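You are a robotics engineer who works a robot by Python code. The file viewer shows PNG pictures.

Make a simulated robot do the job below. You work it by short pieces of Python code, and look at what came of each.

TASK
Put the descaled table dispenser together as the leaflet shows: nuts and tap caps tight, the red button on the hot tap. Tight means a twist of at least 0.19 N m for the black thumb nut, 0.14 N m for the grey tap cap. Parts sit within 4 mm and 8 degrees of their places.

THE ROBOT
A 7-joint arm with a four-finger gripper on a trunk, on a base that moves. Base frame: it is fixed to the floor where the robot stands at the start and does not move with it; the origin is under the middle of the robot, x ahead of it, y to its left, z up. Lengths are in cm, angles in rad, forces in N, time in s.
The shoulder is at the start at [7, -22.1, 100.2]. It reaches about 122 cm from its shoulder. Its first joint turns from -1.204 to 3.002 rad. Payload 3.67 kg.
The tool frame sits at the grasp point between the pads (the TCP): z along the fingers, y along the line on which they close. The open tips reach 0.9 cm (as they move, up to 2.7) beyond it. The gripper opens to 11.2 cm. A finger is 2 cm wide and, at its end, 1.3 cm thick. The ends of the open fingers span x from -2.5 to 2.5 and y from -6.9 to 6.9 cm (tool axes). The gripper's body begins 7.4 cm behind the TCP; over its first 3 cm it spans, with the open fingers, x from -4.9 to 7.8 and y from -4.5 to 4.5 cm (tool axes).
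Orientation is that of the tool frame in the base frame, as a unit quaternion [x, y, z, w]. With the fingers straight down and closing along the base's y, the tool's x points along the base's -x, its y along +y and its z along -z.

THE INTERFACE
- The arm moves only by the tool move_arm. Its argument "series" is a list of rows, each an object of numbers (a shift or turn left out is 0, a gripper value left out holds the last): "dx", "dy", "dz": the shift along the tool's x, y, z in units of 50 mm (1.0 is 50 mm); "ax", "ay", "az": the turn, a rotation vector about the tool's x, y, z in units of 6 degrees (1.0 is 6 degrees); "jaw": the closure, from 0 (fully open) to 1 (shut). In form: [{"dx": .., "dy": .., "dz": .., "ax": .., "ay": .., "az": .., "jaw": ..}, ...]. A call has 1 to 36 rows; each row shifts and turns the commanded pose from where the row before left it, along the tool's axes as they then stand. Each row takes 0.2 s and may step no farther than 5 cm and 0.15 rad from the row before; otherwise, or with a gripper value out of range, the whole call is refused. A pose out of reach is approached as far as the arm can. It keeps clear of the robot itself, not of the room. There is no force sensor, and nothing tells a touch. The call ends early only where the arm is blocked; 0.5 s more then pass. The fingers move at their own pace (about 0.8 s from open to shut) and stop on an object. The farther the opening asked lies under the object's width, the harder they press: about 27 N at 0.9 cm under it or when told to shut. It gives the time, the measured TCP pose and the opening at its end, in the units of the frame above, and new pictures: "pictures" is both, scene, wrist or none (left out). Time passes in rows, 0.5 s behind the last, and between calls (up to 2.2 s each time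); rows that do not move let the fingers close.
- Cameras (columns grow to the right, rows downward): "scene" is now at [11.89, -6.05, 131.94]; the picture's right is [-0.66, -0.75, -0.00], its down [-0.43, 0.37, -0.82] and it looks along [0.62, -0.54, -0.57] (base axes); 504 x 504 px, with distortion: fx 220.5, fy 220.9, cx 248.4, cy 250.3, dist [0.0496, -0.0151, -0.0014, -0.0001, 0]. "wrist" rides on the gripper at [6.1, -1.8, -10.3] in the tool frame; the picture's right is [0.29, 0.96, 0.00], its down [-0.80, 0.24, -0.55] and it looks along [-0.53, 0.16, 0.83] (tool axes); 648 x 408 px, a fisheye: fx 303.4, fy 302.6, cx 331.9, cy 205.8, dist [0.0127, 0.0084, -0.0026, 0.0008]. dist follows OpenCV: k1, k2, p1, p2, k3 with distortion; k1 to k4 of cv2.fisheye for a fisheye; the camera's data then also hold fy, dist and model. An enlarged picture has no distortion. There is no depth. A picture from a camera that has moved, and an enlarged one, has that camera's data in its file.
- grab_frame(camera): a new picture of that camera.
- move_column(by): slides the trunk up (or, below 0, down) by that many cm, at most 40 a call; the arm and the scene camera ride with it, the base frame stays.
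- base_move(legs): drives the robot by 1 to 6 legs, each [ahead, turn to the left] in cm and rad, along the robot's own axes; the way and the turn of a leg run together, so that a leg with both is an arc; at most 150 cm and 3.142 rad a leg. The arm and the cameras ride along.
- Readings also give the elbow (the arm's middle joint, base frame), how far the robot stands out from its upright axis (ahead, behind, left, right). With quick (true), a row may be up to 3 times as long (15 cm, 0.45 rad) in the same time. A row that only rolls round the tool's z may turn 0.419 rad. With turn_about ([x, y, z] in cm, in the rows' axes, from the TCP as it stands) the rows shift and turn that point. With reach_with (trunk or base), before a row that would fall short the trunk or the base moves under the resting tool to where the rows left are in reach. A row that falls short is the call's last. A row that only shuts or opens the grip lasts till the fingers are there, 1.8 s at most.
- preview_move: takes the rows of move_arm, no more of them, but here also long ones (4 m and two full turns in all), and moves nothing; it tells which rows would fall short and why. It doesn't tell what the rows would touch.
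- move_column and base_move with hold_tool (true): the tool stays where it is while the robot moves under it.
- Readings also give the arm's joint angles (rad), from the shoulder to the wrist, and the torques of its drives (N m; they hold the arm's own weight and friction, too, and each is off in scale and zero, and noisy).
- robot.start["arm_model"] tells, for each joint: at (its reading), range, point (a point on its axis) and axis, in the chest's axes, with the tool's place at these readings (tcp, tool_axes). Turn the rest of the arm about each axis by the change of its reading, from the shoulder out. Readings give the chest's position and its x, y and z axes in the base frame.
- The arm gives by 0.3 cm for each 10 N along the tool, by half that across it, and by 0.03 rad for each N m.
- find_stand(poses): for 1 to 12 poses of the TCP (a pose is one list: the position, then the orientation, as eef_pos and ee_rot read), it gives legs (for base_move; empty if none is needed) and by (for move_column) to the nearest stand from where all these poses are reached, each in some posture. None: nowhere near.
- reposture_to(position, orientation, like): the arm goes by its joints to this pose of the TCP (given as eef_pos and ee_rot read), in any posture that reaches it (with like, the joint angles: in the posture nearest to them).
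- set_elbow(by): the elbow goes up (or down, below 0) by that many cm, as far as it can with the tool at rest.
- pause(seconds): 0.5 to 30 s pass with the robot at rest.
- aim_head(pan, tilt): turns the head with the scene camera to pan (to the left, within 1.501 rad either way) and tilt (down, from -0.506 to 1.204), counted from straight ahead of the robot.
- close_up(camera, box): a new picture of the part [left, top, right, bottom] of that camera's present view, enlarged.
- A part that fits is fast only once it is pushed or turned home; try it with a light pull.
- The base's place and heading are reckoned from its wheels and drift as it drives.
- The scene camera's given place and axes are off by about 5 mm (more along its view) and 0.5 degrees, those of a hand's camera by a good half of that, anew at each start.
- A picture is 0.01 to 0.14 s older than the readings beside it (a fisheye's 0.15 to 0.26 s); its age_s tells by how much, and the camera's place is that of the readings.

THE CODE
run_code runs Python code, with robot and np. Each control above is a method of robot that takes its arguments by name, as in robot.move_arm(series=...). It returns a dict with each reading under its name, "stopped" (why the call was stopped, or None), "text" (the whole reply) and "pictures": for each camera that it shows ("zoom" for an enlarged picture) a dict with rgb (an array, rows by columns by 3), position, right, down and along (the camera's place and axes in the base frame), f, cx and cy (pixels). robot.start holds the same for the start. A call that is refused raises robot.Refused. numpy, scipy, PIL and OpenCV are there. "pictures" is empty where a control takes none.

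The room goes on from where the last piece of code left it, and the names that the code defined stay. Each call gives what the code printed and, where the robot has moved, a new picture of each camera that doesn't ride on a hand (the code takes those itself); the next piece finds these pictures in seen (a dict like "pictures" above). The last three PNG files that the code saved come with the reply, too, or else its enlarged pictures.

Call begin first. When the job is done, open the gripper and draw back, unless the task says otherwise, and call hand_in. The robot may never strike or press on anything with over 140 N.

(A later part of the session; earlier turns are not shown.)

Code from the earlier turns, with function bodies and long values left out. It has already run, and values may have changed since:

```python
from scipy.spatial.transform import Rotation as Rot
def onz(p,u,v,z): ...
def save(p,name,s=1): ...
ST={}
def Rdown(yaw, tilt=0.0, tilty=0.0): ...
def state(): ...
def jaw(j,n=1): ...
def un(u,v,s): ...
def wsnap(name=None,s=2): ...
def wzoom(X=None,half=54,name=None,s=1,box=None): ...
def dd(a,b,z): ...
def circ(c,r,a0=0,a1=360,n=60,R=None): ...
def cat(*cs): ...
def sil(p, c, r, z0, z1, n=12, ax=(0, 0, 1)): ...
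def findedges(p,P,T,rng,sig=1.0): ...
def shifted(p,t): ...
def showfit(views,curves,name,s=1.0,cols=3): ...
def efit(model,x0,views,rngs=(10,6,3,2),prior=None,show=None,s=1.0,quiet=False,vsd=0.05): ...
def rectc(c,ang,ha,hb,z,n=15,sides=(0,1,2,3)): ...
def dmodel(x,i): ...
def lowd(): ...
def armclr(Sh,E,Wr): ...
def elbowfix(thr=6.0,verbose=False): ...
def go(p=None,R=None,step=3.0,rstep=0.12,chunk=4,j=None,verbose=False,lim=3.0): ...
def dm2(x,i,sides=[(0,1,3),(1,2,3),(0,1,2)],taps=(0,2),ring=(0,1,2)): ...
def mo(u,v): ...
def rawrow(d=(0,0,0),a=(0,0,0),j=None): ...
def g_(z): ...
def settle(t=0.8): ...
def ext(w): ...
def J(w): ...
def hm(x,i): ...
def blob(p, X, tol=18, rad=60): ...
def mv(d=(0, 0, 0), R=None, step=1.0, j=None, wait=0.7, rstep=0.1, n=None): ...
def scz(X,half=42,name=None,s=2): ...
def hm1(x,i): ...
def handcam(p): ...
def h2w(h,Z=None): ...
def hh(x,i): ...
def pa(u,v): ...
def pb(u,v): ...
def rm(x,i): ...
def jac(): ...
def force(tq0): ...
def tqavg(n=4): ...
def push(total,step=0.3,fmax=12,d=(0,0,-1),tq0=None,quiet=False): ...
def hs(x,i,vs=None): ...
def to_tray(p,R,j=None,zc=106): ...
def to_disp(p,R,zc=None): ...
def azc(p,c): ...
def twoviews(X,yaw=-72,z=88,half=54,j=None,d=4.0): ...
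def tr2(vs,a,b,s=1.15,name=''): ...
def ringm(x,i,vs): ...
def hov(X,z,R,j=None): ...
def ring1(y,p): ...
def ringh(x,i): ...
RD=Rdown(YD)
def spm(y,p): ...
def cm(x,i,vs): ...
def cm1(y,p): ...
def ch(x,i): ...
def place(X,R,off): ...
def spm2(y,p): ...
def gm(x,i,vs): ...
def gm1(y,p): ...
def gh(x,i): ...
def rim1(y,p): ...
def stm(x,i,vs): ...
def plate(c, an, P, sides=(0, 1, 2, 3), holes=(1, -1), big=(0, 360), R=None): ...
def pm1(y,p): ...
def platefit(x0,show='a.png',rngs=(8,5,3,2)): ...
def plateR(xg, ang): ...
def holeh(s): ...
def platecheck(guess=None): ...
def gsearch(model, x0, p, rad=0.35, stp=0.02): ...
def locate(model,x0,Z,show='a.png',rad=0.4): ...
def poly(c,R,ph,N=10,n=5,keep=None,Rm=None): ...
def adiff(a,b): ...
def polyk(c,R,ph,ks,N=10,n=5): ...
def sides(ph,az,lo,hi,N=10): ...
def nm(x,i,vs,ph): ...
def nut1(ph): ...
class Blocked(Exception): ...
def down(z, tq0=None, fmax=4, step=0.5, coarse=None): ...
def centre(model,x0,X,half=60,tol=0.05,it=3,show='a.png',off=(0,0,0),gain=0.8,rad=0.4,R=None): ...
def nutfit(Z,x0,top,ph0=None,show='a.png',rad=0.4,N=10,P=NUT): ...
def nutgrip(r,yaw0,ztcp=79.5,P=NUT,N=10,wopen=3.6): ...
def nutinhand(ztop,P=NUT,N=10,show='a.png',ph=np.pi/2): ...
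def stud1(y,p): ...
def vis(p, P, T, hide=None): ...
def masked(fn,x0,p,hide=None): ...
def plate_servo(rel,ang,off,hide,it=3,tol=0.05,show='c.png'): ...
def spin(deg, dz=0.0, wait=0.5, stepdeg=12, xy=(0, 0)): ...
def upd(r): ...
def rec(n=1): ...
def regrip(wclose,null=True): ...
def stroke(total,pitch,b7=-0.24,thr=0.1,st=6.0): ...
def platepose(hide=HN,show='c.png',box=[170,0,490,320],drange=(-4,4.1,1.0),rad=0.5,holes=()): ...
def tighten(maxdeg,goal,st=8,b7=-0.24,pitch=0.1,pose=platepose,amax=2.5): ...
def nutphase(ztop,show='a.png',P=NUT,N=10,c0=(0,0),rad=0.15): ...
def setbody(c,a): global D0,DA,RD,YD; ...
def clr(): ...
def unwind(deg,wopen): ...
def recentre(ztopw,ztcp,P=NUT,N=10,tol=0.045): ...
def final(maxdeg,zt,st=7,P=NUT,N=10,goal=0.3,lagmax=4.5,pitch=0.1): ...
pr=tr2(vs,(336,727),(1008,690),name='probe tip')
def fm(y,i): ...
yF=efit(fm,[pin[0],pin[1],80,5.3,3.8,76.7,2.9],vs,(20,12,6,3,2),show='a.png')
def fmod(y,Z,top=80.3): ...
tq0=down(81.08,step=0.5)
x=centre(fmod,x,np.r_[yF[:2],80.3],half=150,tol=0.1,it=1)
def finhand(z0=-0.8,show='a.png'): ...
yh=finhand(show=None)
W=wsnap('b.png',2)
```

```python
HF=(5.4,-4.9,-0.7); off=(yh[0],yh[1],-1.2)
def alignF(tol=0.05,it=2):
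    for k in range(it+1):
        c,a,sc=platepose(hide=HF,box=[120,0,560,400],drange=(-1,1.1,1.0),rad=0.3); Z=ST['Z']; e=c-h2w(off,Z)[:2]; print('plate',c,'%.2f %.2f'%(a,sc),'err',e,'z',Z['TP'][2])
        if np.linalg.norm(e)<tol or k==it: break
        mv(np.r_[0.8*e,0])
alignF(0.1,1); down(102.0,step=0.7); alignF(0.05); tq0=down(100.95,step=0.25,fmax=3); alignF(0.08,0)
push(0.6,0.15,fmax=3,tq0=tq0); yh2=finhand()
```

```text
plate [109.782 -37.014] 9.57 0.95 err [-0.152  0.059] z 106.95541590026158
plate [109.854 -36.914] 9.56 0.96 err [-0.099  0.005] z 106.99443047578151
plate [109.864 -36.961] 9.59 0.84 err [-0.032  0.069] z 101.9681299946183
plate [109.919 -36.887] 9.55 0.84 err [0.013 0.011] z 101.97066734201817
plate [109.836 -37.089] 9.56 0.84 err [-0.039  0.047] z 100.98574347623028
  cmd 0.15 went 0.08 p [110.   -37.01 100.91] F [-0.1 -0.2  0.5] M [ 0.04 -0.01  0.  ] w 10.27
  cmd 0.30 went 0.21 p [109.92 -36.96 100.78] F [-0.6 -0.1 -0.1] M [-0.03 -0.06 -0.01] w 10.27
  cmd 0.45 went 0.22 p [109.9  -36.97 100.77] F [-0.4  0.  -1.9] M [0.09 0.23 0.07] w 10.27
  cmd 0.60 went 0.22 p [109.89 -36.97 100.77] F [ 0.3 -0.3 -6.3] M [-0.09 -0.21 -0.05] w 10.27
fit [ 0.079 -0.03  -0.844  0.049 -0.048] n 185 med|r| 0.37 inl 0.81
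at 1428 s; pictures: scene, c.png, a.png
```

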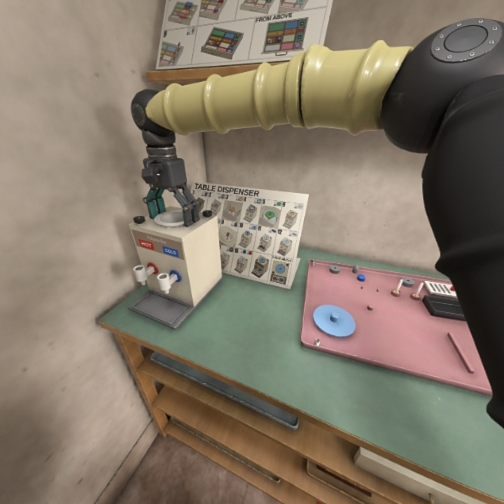

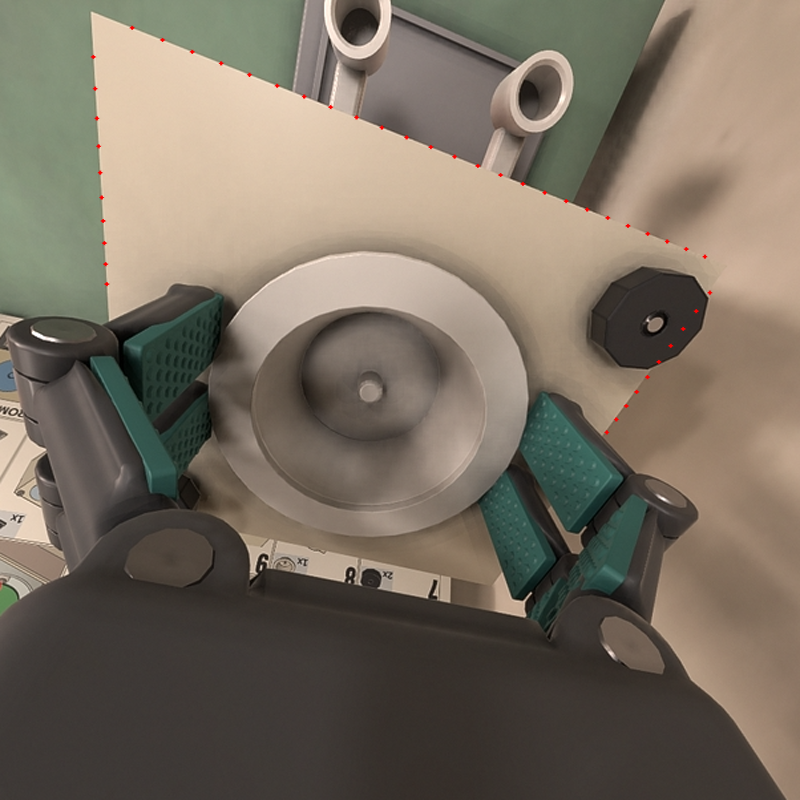

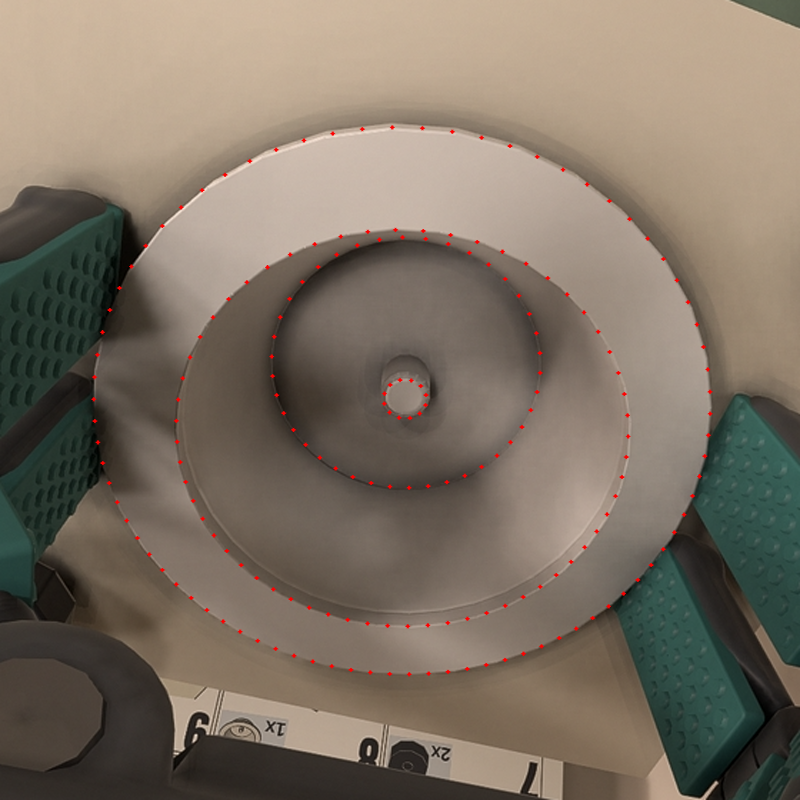

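```python
mv([0,0,0.2]); jaw(J(10.5)); settle(0.6); jaw(0); settle(0.6); yh2=finhand(z0=-1.2); Z=ST['W']; print('funnel top',h2w(yh2[:3],Z))
mv([0,0,4]); yh2=finhand(z0=-5.2,show='b.png'); print('funnel top',h2w(yh2[:3],ST['W']))
print(platepose(hide=(5.4,-5.7,-5.1),box=[120,0,560,400]))
```

```text
fit [ 0.029 -0.028 -0.979  0.031 -0.031] n 185 med|r| 0.32 inl 0.82 
funnel top [109.841 -37.098  99.545]
fit [ 0.12  -0.061 -4.913  0.045 -0.006] n 185 med|r| 0.29 inl 0.77 
funnel top [109.824 -37.072  99.58 ]
(array([109.856, -36.988]), np.float64(9.611970111748962), np.float64(0.5594711539196461))
at 1434 s; pictures: scene, a.png, b.png, c.png
```

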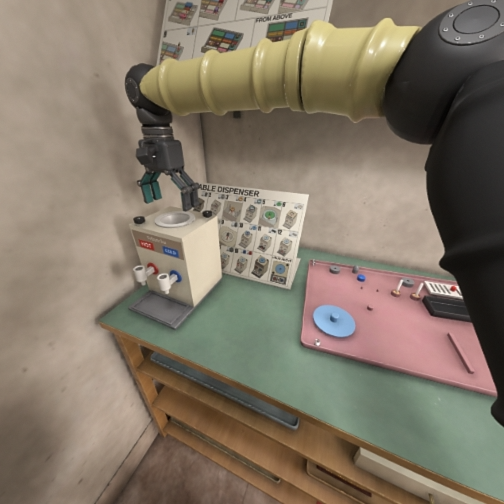

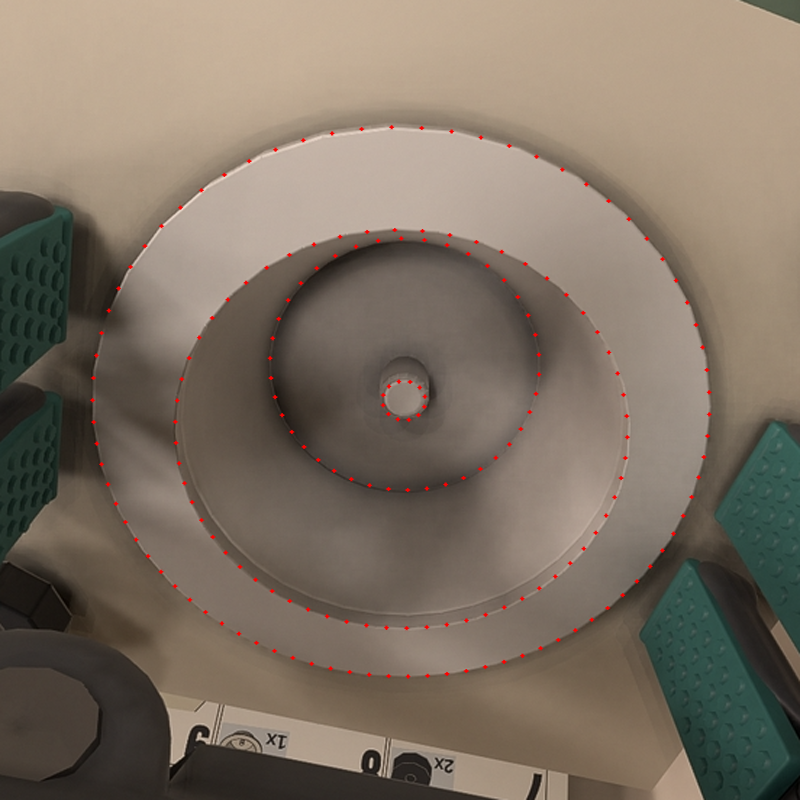

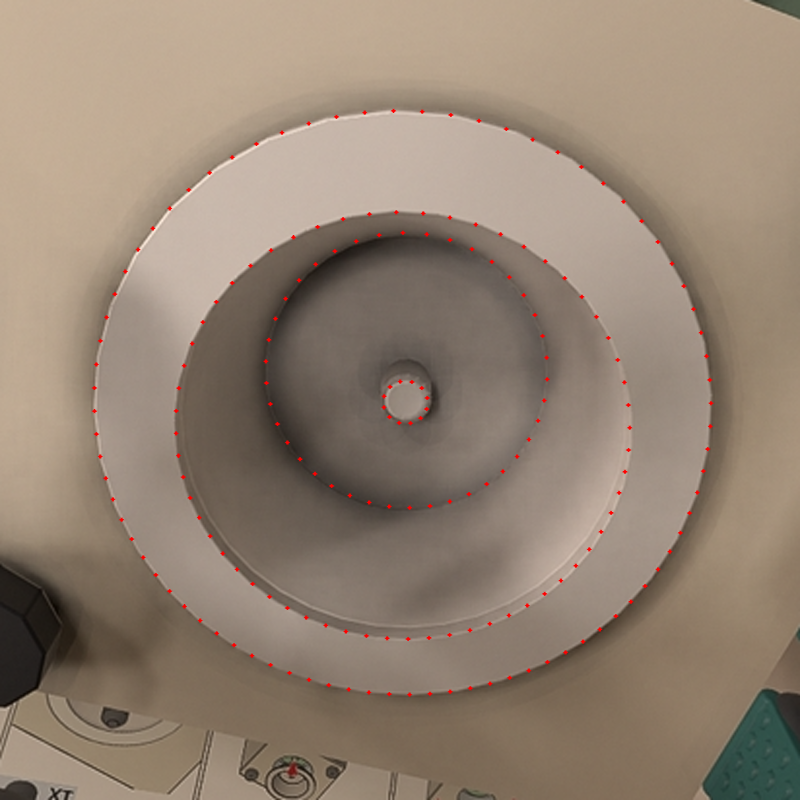

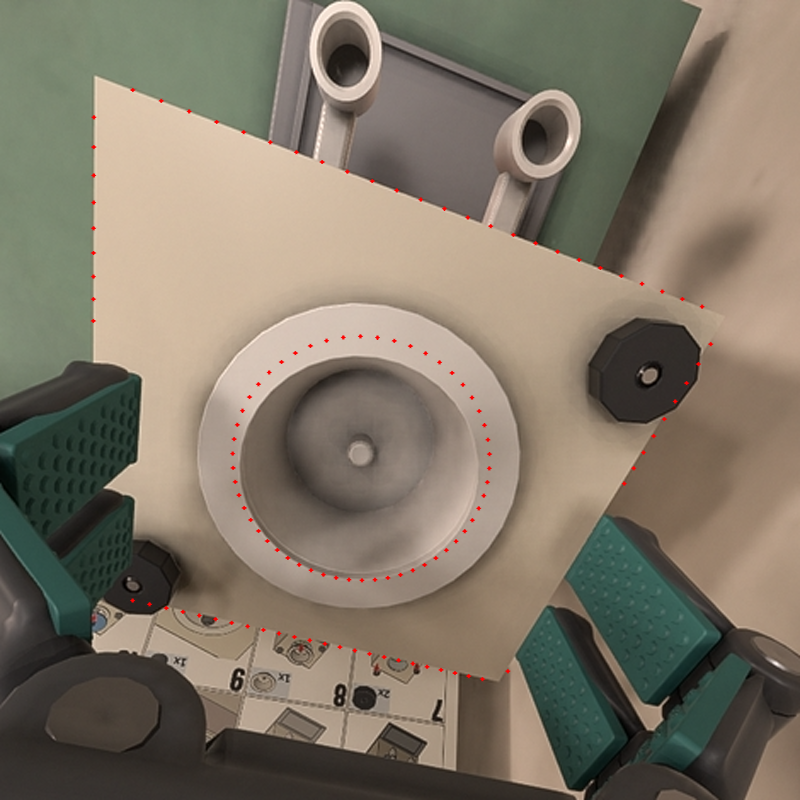

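```python
jaw(J(8.0)); settle(0.5); tq0=down(102.2,step=0.6); push(1.4,0.2,fmax=16,tq0=tq0); mv([0,0,4]); jaw(0)
yh2=finhand(z0=99.55-ST['p'][2],show='b.png'); FUN=h2w(yh2[:3],ST['W']); print('funnel top',FUN)
to_tray(np.array([pr[0],pr[1]+2,90]),Rdown(-72),j=J(6))
vs=twoviews(pr-[0,0,1.2],z=84.5,half=50,d=5,j=J(8))
save(np.hstack([v['rgb'] for v in vs]),'c.png',1.15); state()
```

```text
cmd 0.20 went 0.31 p [109.88 -37.06 102.04] F [0.1 0.5 0.1] M [-0.13  0.02 -0.  ] w 7.99
  cmd 0.40 went 0.41 p [109.76 -37.01 101.94] F [-0.3  0.5  0.3] M [-0.1  -0.07  0.01] w 7.99
  cmd 0.60 went 0.59 p [109.73 -36.99 101.76] F [ 0.2  0.7 -1.4] M [-0.1   0.07  0.02] w 7.99
  cmd 0.80 went 0.59 p [109.73 -36.99 101.76] F [-0.5  0.2 -4.7] M [-0.07  0.04 -0.  ] w 7.99
  cmd 1.00 went 0.61 p [109.71 -36.98 101.74] F [-0.6  0.3 -8.7] M [-0.11  0.03 -0.03] w 8.04
  cmd 1.20 went 0.63 p [109.68 -36.99 101.72] F [ -0.7   0.6 -12.5] M [-0.06  0.09  0.  ] w 8.12
  cmd 1.40 went 0.65 p [109.66 -37.09 101.7 ] F [ -1.3   1.1 -16.3] M [-0.12  0.13 -0.02] w 8.19
fit [ 0.016  0.113 -5.309  0.063  0.002] n 190 med|r| 0.27 inl 0.82 
funnel top [109.885 -36.924  99.661]
t 1460.0 p [ 65.2  -71.79  84.58] yaw -72.02 zaxis [-0.003 -0.    -1.   ] w 7.95 
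  q [ 2.175  0.833  1.012  1.696 -1.19  -1.443  0.918] tq [ 40.14 -13.12  17.65  -8.62   0.11   0.16  -0.24] elbow [21.16, -52.55, 111.87] chest [53.65, 9.65, 92.1]
at 1460 s; pictures: scene, b.png, c.png
```

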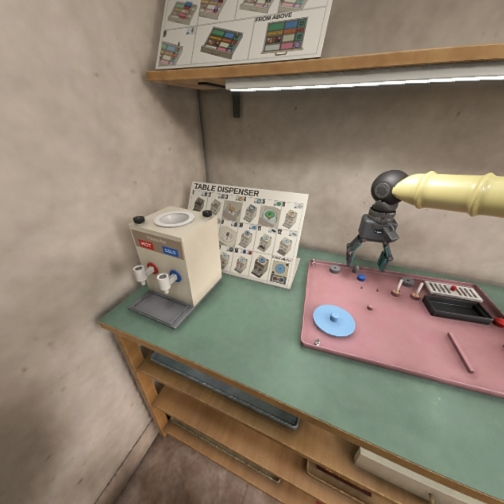

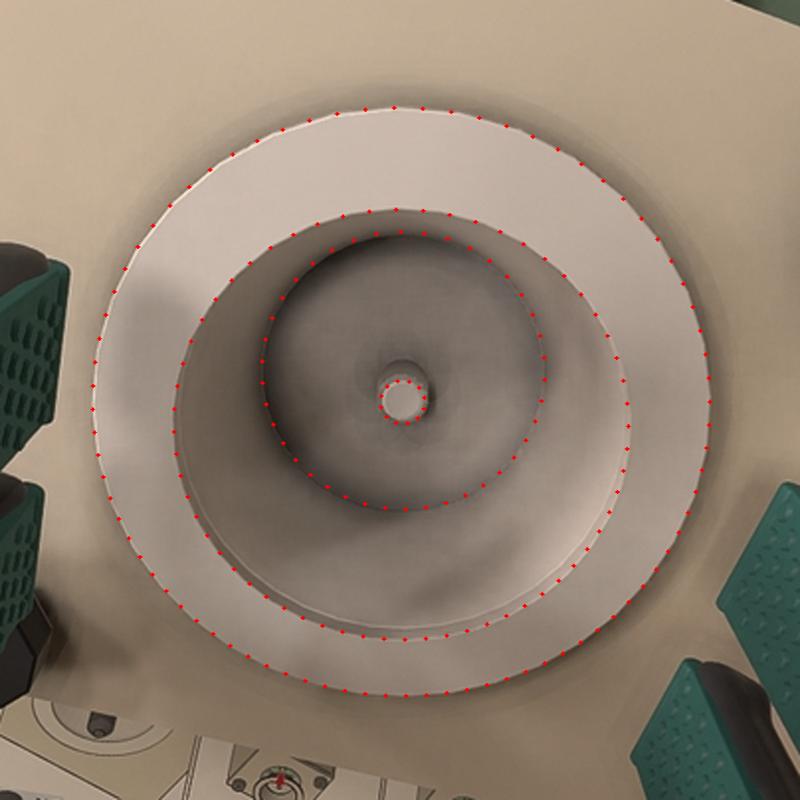

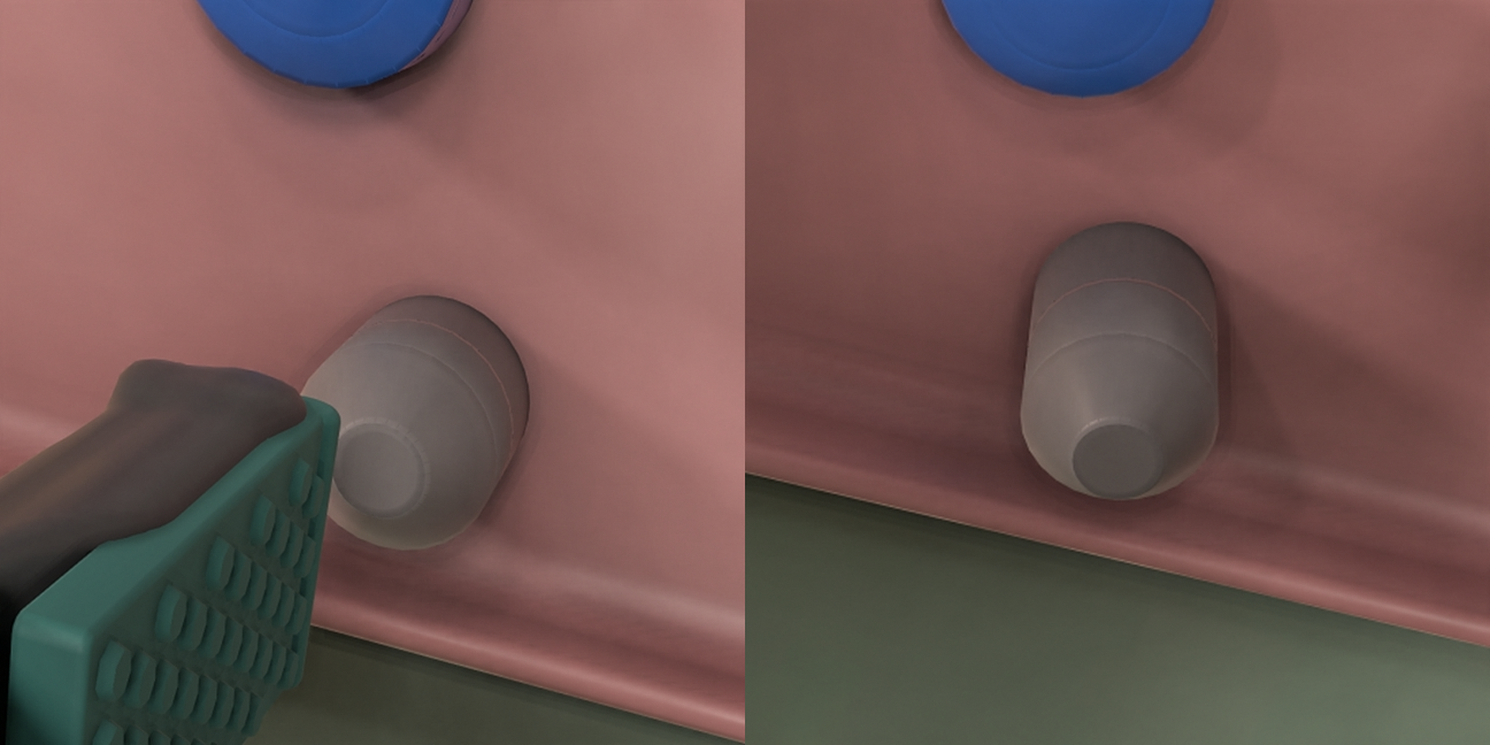

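```python
pt=tr2(vs,(381,471),(1117,461),name='probe top')
def pm(y,i):
    Z=vs[i]; az=azc(Z,y[:2]); c=y[:2]
    parts=[circ([*c,y[2]],y[3],n=20),circ([*c,y[4]],y[5],az-70,az+70,14),circ([*c,y[6]],y[5],az-70,az+70,14),circ([*c,y[7]],y[5],az-70,az+70,14),sil(Z,c,y[5],y[7]+0.1,y[4]-0.1,8)]
    return cat(*parts)
yP=efit(pm,[pt[0],pt[1],pt[2],0.36,pt[2]-0.9,0.87,pt[2]-1.7,pt[2]-2.85],vs,(12,8,5,3,2),show='a.png')
print(onz(vs[1],*un(1100-745,560,1.15),77.7),onz(vs[1],*un(1100-745,510,1.15),76.5))
```

```text
probe top [ 67.442 -75.527  78.909] [0.008 0.008]
fit [ 67.431 -75.535  78.913   0.402  78.212   0.904  77.189  76.087] n 140 med|r| 0.23 inl 0.92 vshift 0.025
[ 68.402 -77.279  77.7  ] [ 68.508 -77.508  76.5  ]
at 1460 s; pictures: a.png
```

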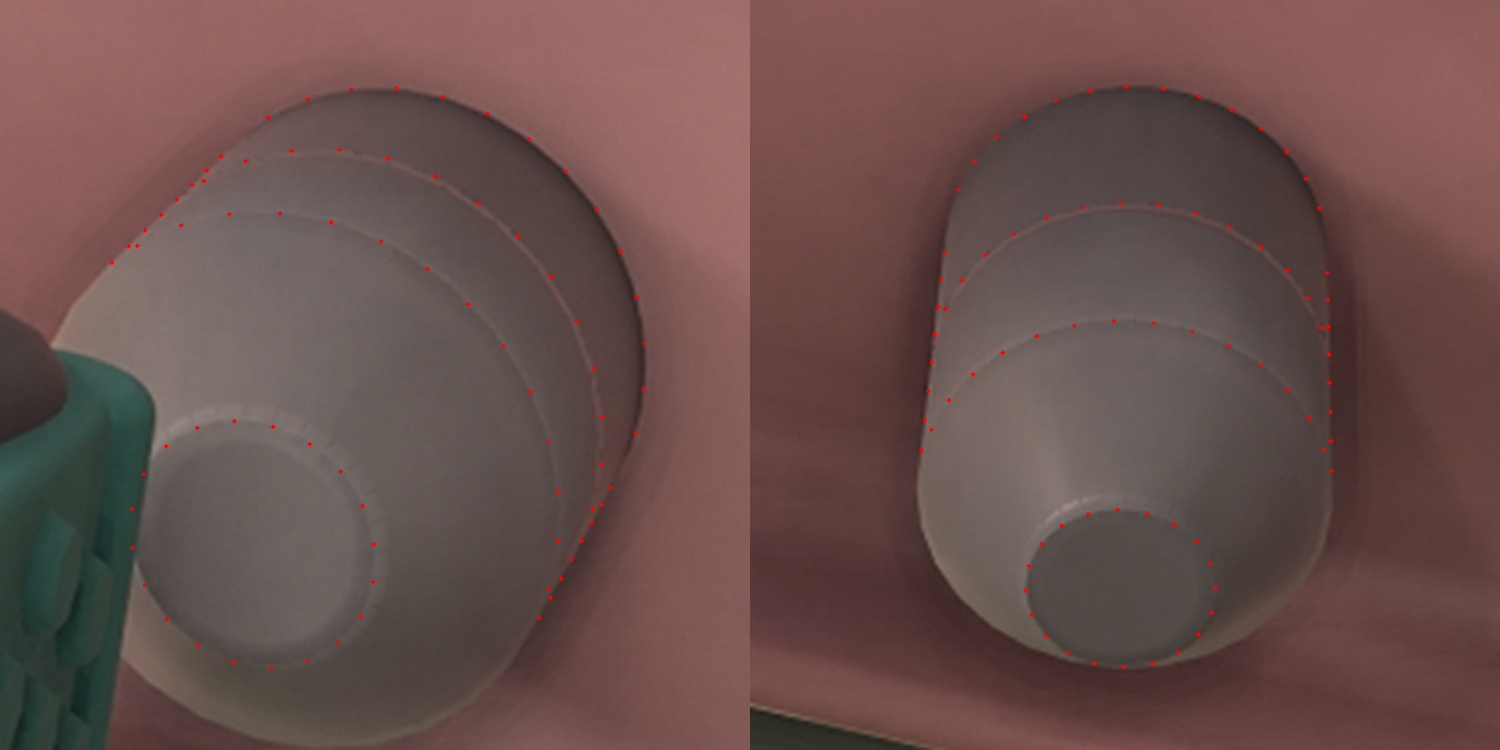

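```python
PB=dict(r=0.89,h=2.8,sh=0.69,seam=1.71,rt=0.395)
def pmod(y,Z,top=79.2):
    az=azc(Z,y[:2]); c=list(y[:2]); r=PB['r']
    return cat(circ([*c,top],PB['rt'],n=20),circ([*c,top-PB['seam']],r,az-70,az+70,14),circ([*c,top-PB['h']],r,az-70,az+70,14),sil(Z,c,r,top-2.7,top-0.8,8))
go([67.39,-75.4,83.5],Rdown(-72),j=J(3.2)); settle()
x=centre(pmod,[67.39,-75.4],[67.39,-75.4,78],half=45,tol=0.07,it=2)
tq0=down(80.75,step=0.4,fmax=3)
x=centre(pmod,x,[*x,78],half=45,tol=0.12,it=1); W=wsnap('b.png',2)
```

```text
at [ 67.37  -75.425] score 0.76 err [-0.024 -0.086] TP [ 67.393 -75.34   83.295] tilt [-0.3  3.9]
   at [ 67.369 -75.432] score 0.69 err [ 0.01  -0.042] TP [ 67.358 -75.39   83.245] tilt [-0.3  3.9]
   at [ 67.408 -75.387] score 0.71 err [ 0.058 -0.042] TP [ 67.349 -75.345  80.808] tilt [0.3 2.8]
at 1469 s; pictures: scene, a.png, b.png
```

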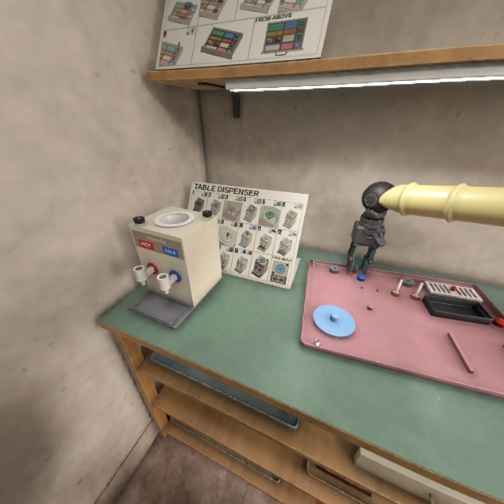

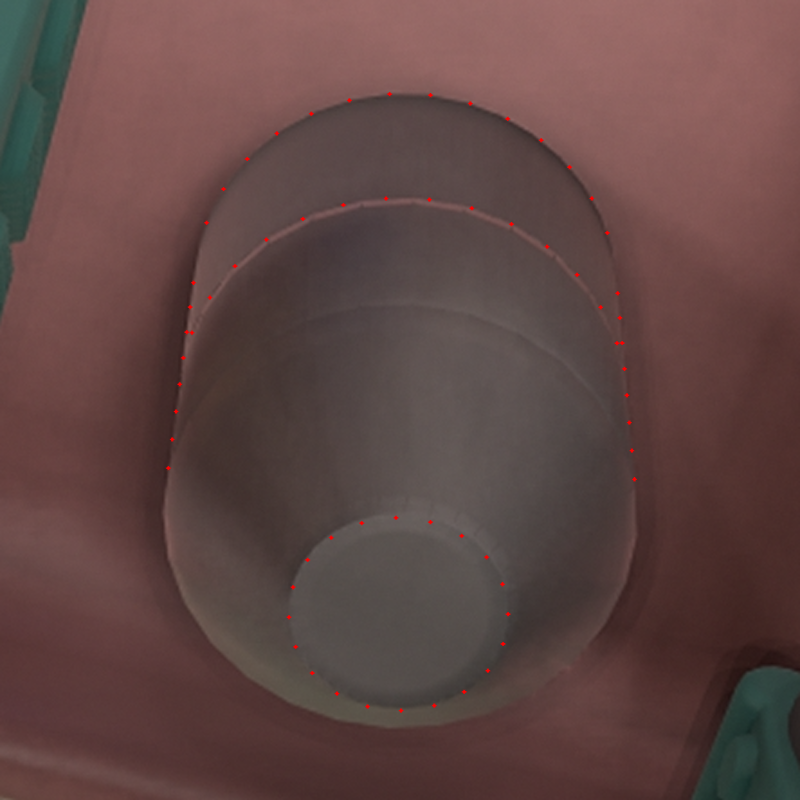

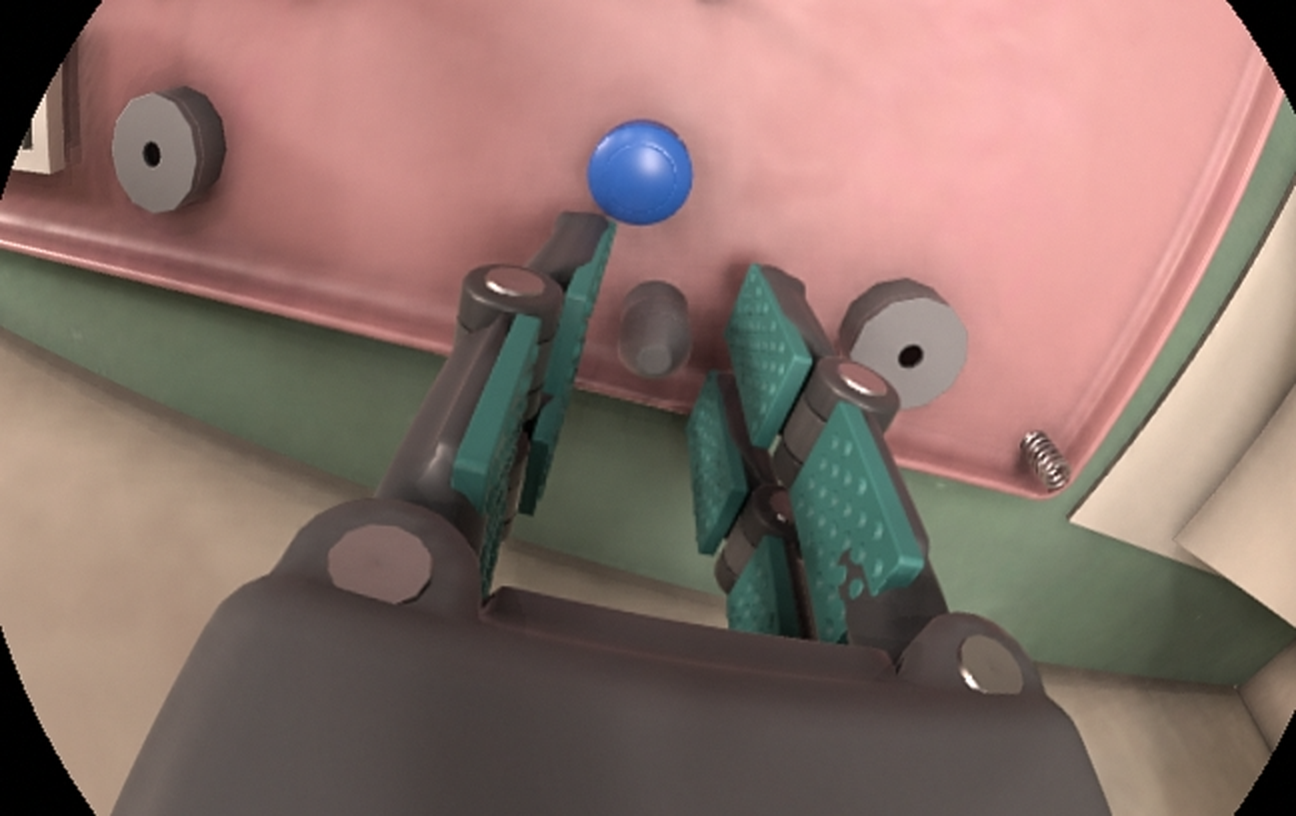

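```python
mv([0,0,-0.1]); jaw(J(2.0)); settle(0.5); jaw(J(1.5)); jaw(1); settle(0.7); W=wsnap(); zgP=W['TP'][2]; print(ST['w'],force(tq0)[:3],zgP)
mv([0,0,3],step=0.7)
def pinhand(z0,show='a.png'):
    W=wsnap('b.png',2); Z=wzoom(h2w([0,0,z0-1.2]),45); Hc=handcam(Z); az=azc(Hc,[0,0]); r=PB['r']
    def m(y,i):
        R=Rot.from_rotvec([y[3]/10,y[4]/10,0]).as_matrix()
        A,T=cat(circ([0,0,0],PB['rt'],az-20,az+200,16),circ([0,0,-PB['seam']],r,az-5,az+55,10),circ([0,0,-PB['h']],r,az-5,az+55,10))
        return A@R.T+y[:3],T@R.T
    return efit(m,[0,0,z0,0,0],[Hc],(10,6,3,2),prior=[1,1,.05,.3,.3],show=show)
yp=pinhand(79.2-zgP); print(ST['w'])
```

```text
1.6 [-0.025  0.667 -0.619] 80.65325198339298
fit [ 0.05  -0.019 -1.459  0.027 -0.069] n 20 med|r| 0.48 inl 0.85 
1.6
at 1476 s; pictures: scene, b.png, a.png
```

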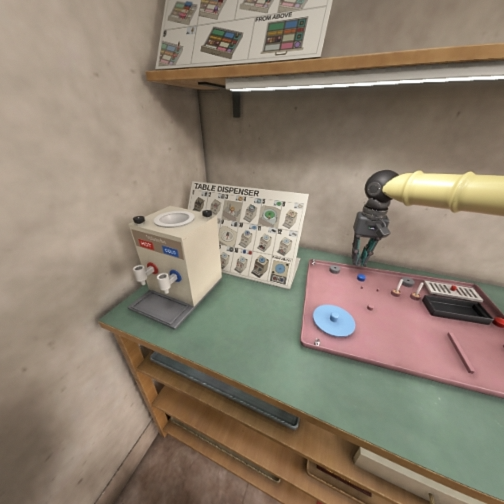

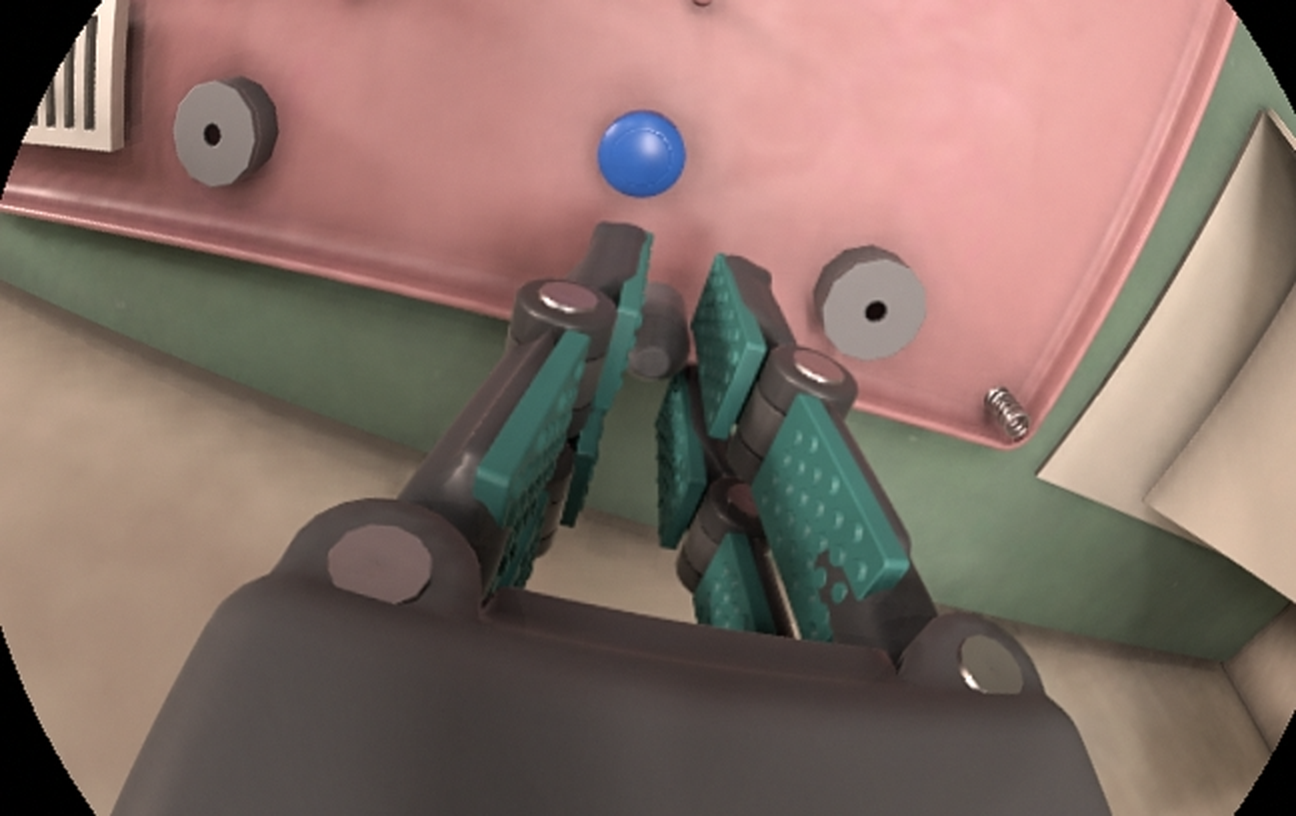

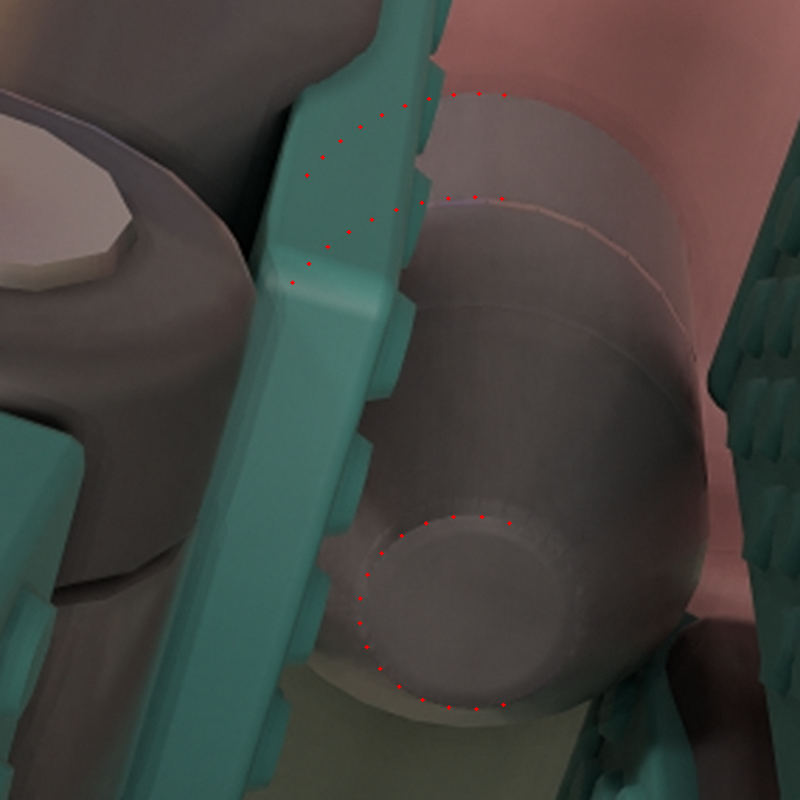

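```python
def pinhand(z0,show='a.png'):
    W=wsnap(); Z=wzoom(h2w([0,0,z0-1.2]),45); Hc=handcam(Z); az=azc(Hc,[0,0]); r=PB['r']
    def m(y,i):
        R=Rot.from_rotvec([y[3]/10,y[4]/10,0]).as_matrix()
        A,T=cat(circ([0,0,0],PB['rt'],n=16),circ([0,0,-PB['seam']],r,az-70,az+10,12),circ([0,0,-PB['h']],r,az-70,az+10,12))
        return A@R.T+y[:3],T@R.T
    y=efit(m,[0.05,0,z0,0,0],[Hc],(6,4,3,2),prior=[1,1,.05,.3,.3],show=show)
    return y,Rot.from_rotvec([y[3]/10,y[4]/10,0]).apply([0,0,-PB['h']])+y[:3]
yp,offP=pinhand(-1.46); print(offP)
go([*ST['p'][:2],90]); to_disp(dd(0,0,106.5),RD,zc=107); settle(); print(pinhand(-1.46)[1])
def funfit(show='c.png',hide=(1.0,-4.3,-1.4),x0=None,half=150,rad=0.3):
    x0=FUN if x0 is None else x0
    W=wsnap(); Z=wzoom(x0,half)
    def full(y):
        return cat(circ(y[:3],5.132,n=80),circ(y[:3],3.802,n=60),circ(y[:3]-[0,0,3.54],2.796,n=50),circ(y[:3]-[0,0,2.35],0.42,n=12))
    ok=vis(Z,*full(np.array(x0)),hide); P,T=full(np.array(x0))
    # floor edge hidden behind the near rim
    c=Z['position']; t=(x0[2]-c[2])/(P[:,2]-c[2]); Q=c+(P-c)*t[:,None]; ok&=(P[:,2]>x0[2]-0.1)|(np.hypot(*(Q[:,:2]-x0[:2]).T)<3.65)
    fn=lambda y:tuple(a[ok] for a in full(np.r_[y[:2],y[2] if len(y)>2 else x0[2]]))
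    x,sc=gsearch(fn,x0[:2],Z,rad)
    y=efit(lambda y,i:fn(y),[*x,x0[2]],[Z],(4,3,2),show=show,quiet=True); ST['Z']=Z
    return y,sc
def alignFun(off,tol=0.05,it=2,hide=(1.0,-4.3,-1.4)):
    global FUN
    for k in range(it+1):
        y,sc=funfit(hide=hide); Z=ST['Z']; hp=h2w(off,Z); e=y[:2]-hp[:2]; print('funnel',y,'%.2f'%sc,'err',e,'part z %.2f'%hp[2],'tilt',(Z['TR'][:2,2]*1000).round(1))
        if np.linalg.norm(e)<tol or k==it: break
        mv(np.r_[0.8*e,0])
    return y
y=alignFun(offP,0.1,1); down(103.0,step=0.7); y=alignFun(offP,0.06,2); W=wsnap('b.png',2)
```

```text
fit [ 0.047 -0.008 -1.462 -0.018 -0.087] n 38 med|r| 0.35 inl 0.89 
[ 0.072 -0.013 -4.262]
fit [ 0.061 -0.007 -1.478  0.004 -0.05 ] n 35 med|r| 0.19 inl 0.94 
[ 0.075 -0.006 -4.278]
funnel [109.958 -36.896  99.685] 0.94 err [0.127 0.076] part z 102.56 tilt [ 1.2 -2.1]
funnel [109.93  -36.95   99.628] 0.93 err [0.026 0.036] part z 102.47 tilt [ 1.1 -0.8]
funnel [109.947 -36.934  99.678] 0.94 err [-0.106  0.121] part z 98.70 tilt [ 0.5 -0.5]
funnel [109.949 -36.913  99.634] 0.94 err [-0.036  0.021] part z 98.72 tilt [ 2.2 -1.4]
at 1493 s; pictures: scene, a.png, c.png, b.png
```

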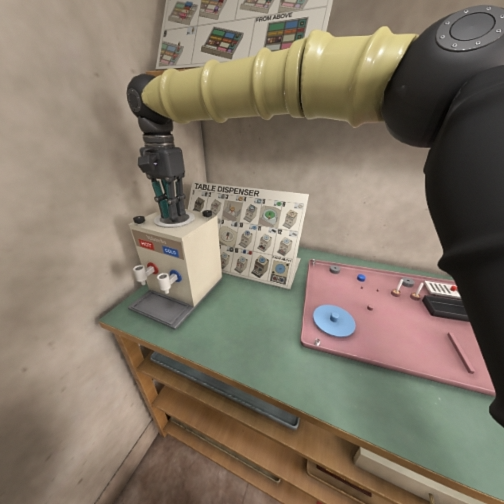

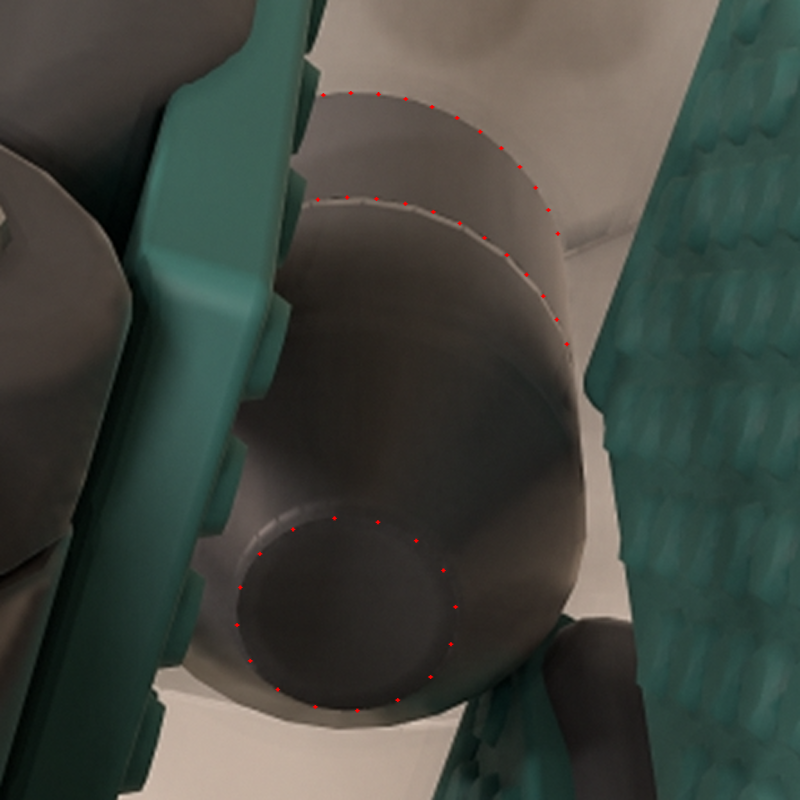

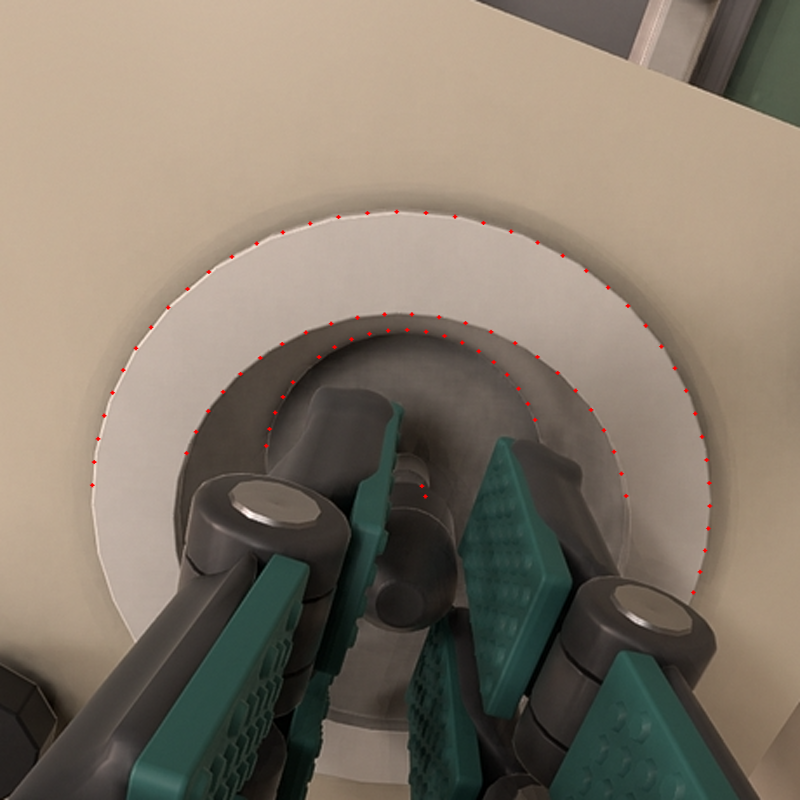

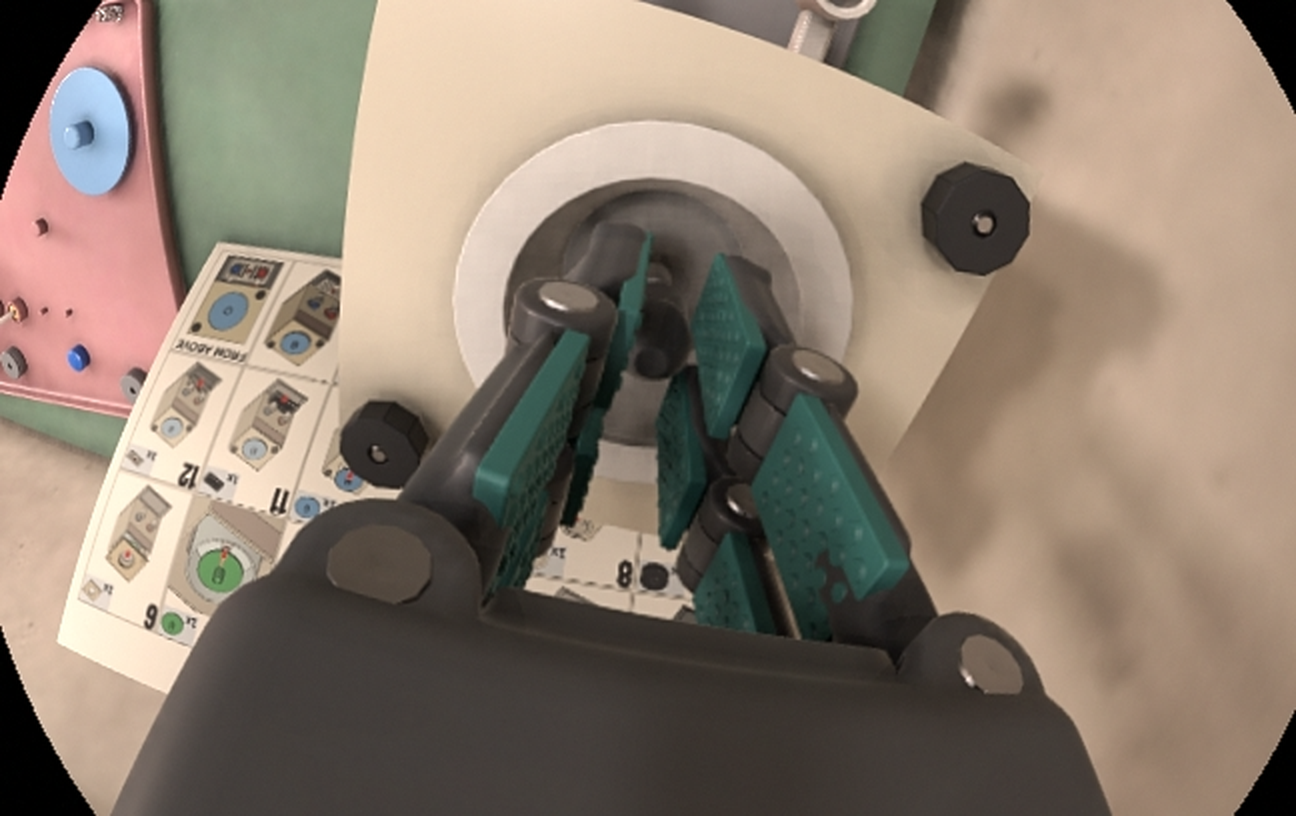

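```python
down(101.9,step=0.4); y=alignFun(offP,0.05,2); tq0=push(2.0,0.2,fmax=6); y=alignFun(offP,0.05,0)
```

```text
funnel [109.909 -36.927  99.56 ] 0.97 err [-0.076 -0.004] part z 97.56 tilt [ 1.1 -1.2]
funnel [109.918 -36.948  99.632] 0.96 err [0.003 0.079] part z 97.61 tilt [ 0.9 -1. ]
funnel [109.949 -36.977  99.533] 0.97 err [0.057 0.023] part z 97.49 tilt [ 0.7 -1.2]
  cmd 0.20 went 0.17 p [109.9  -36.83 101.66] F [ 0.2 -0.2  0. ] M [ 0.02  0.   -0.  ] w 1.6
  cmd 0.40 went 0.37 p [109.84 -36.77 101.46] F [ 0.1 -0.2  0.1] M [-0.01 -0.05 -0.  ] w 1.6
  cmd 0.60 went 0.51 p [109.95 -36.8  101.32] F [-0.  -0.2 -0.8] M [ 0.01 -0.04  0.01] w 1.58
  cmd 0.80 went 0.74 p [109.91 -36.86 101.09] F [-0.2 -0.6 -2.4] M [ 0.04 -0.01 -0.01] w 1.58
  cmd 1.00 went 0.73 p [109.85 -36.89 101.1 ] F [-0.5 -0.6 -3.9] M [ 0.03 -0.    0.03] w 1.58
  cmd 1.20 went 0.84 p [109.92 -36.72 100.99] F [-1.2  0.8 -5.7] M [ 0.02  0.04 -0.01] w 1.58
  cmd 1.40 went 0.97 p [109.8  -36.75 100.86] F [-0.3  0.  -7.5] M [-0.01  0.05  0.01] w 1.58
funnel [109.781 -36.877  99.585] 1.00 err [-0.006 -0.013] part z 96.57 tilt [ 3.7 -2.2]
at 1507 s; pictures: scene, c.png
```

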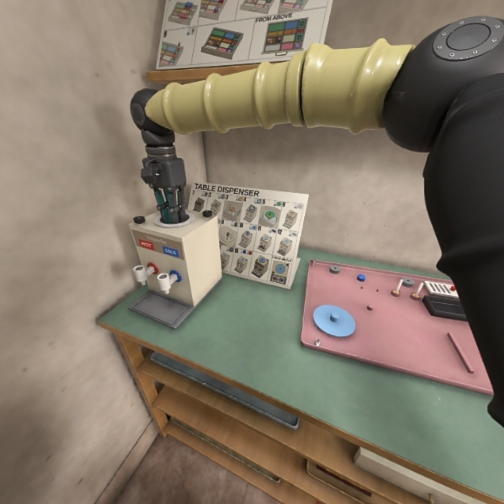

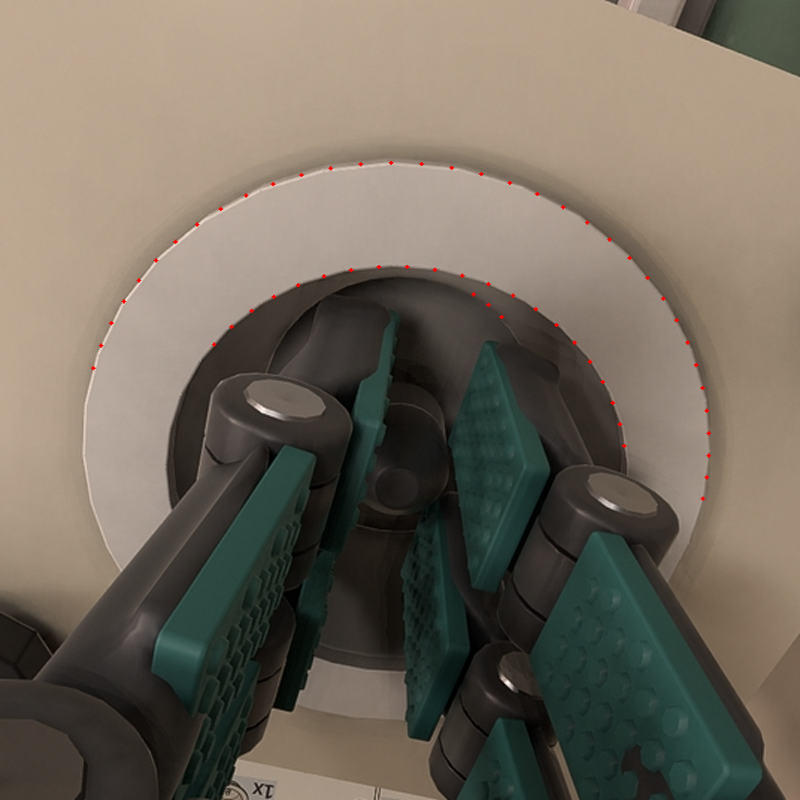

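```python
push(1.4,0.2,fmax=20,tq0=tq0); y=alignFun(offP,0.05,0); print(pinhand(-1.46))
```

```text
cmd 0.20 went 0.26 p [110.01 -36.82 100.6 ] F [ 0.  -0.1 -6.7] M [-0.    0.02  0.01] w 1.4
  cmd 0.40 went 0.52 p [109.76 -36.9  100.34] F [ 0.2 -0.2 -6.7] M [-0.04  0.04 -0.  ] w 1.4
  cmd 0.60 went 0.55 p [109.76 -36.89 100.31] F [  0.4   2.8 -10.1] M [-0.    0.09 -0.04] w 1.4
  cmd 0.80 went 0.57 p [109.74 -36.89 100.29] F [ -2.2   2.6 -14.4] M [-0.02  0.11  0.03] w 1.4
  cmd 1.00 went 0.50 p [109.78 -36.83 100.36] F [ -0.9   3.8 -18.2] M [-0.01  0.16  0.  ] w 1.4
  cmd 1.20 went 0.53 p [109.77 -36.85 100.33] F [ -3.2   3.6 -21.5] M [-0.09  0.06 -0.03] w 1.4
funnel [109.81  -36.859  99.588] 0.98 err [-0.028  0.1  ] part z 96.07 tilt [11.  -5.1]
fit [ 0.002 -0.014 -1.468  0.104 -0.081] n 30 med|r| 0.37 inl 0.80 
(array([ 0.002, -0.014, -1.468,  0.104, -0.081]), array([ 0.025,  0.015, -4.268]))
at 1512 s; pictures: scene, c.png, a.png
```

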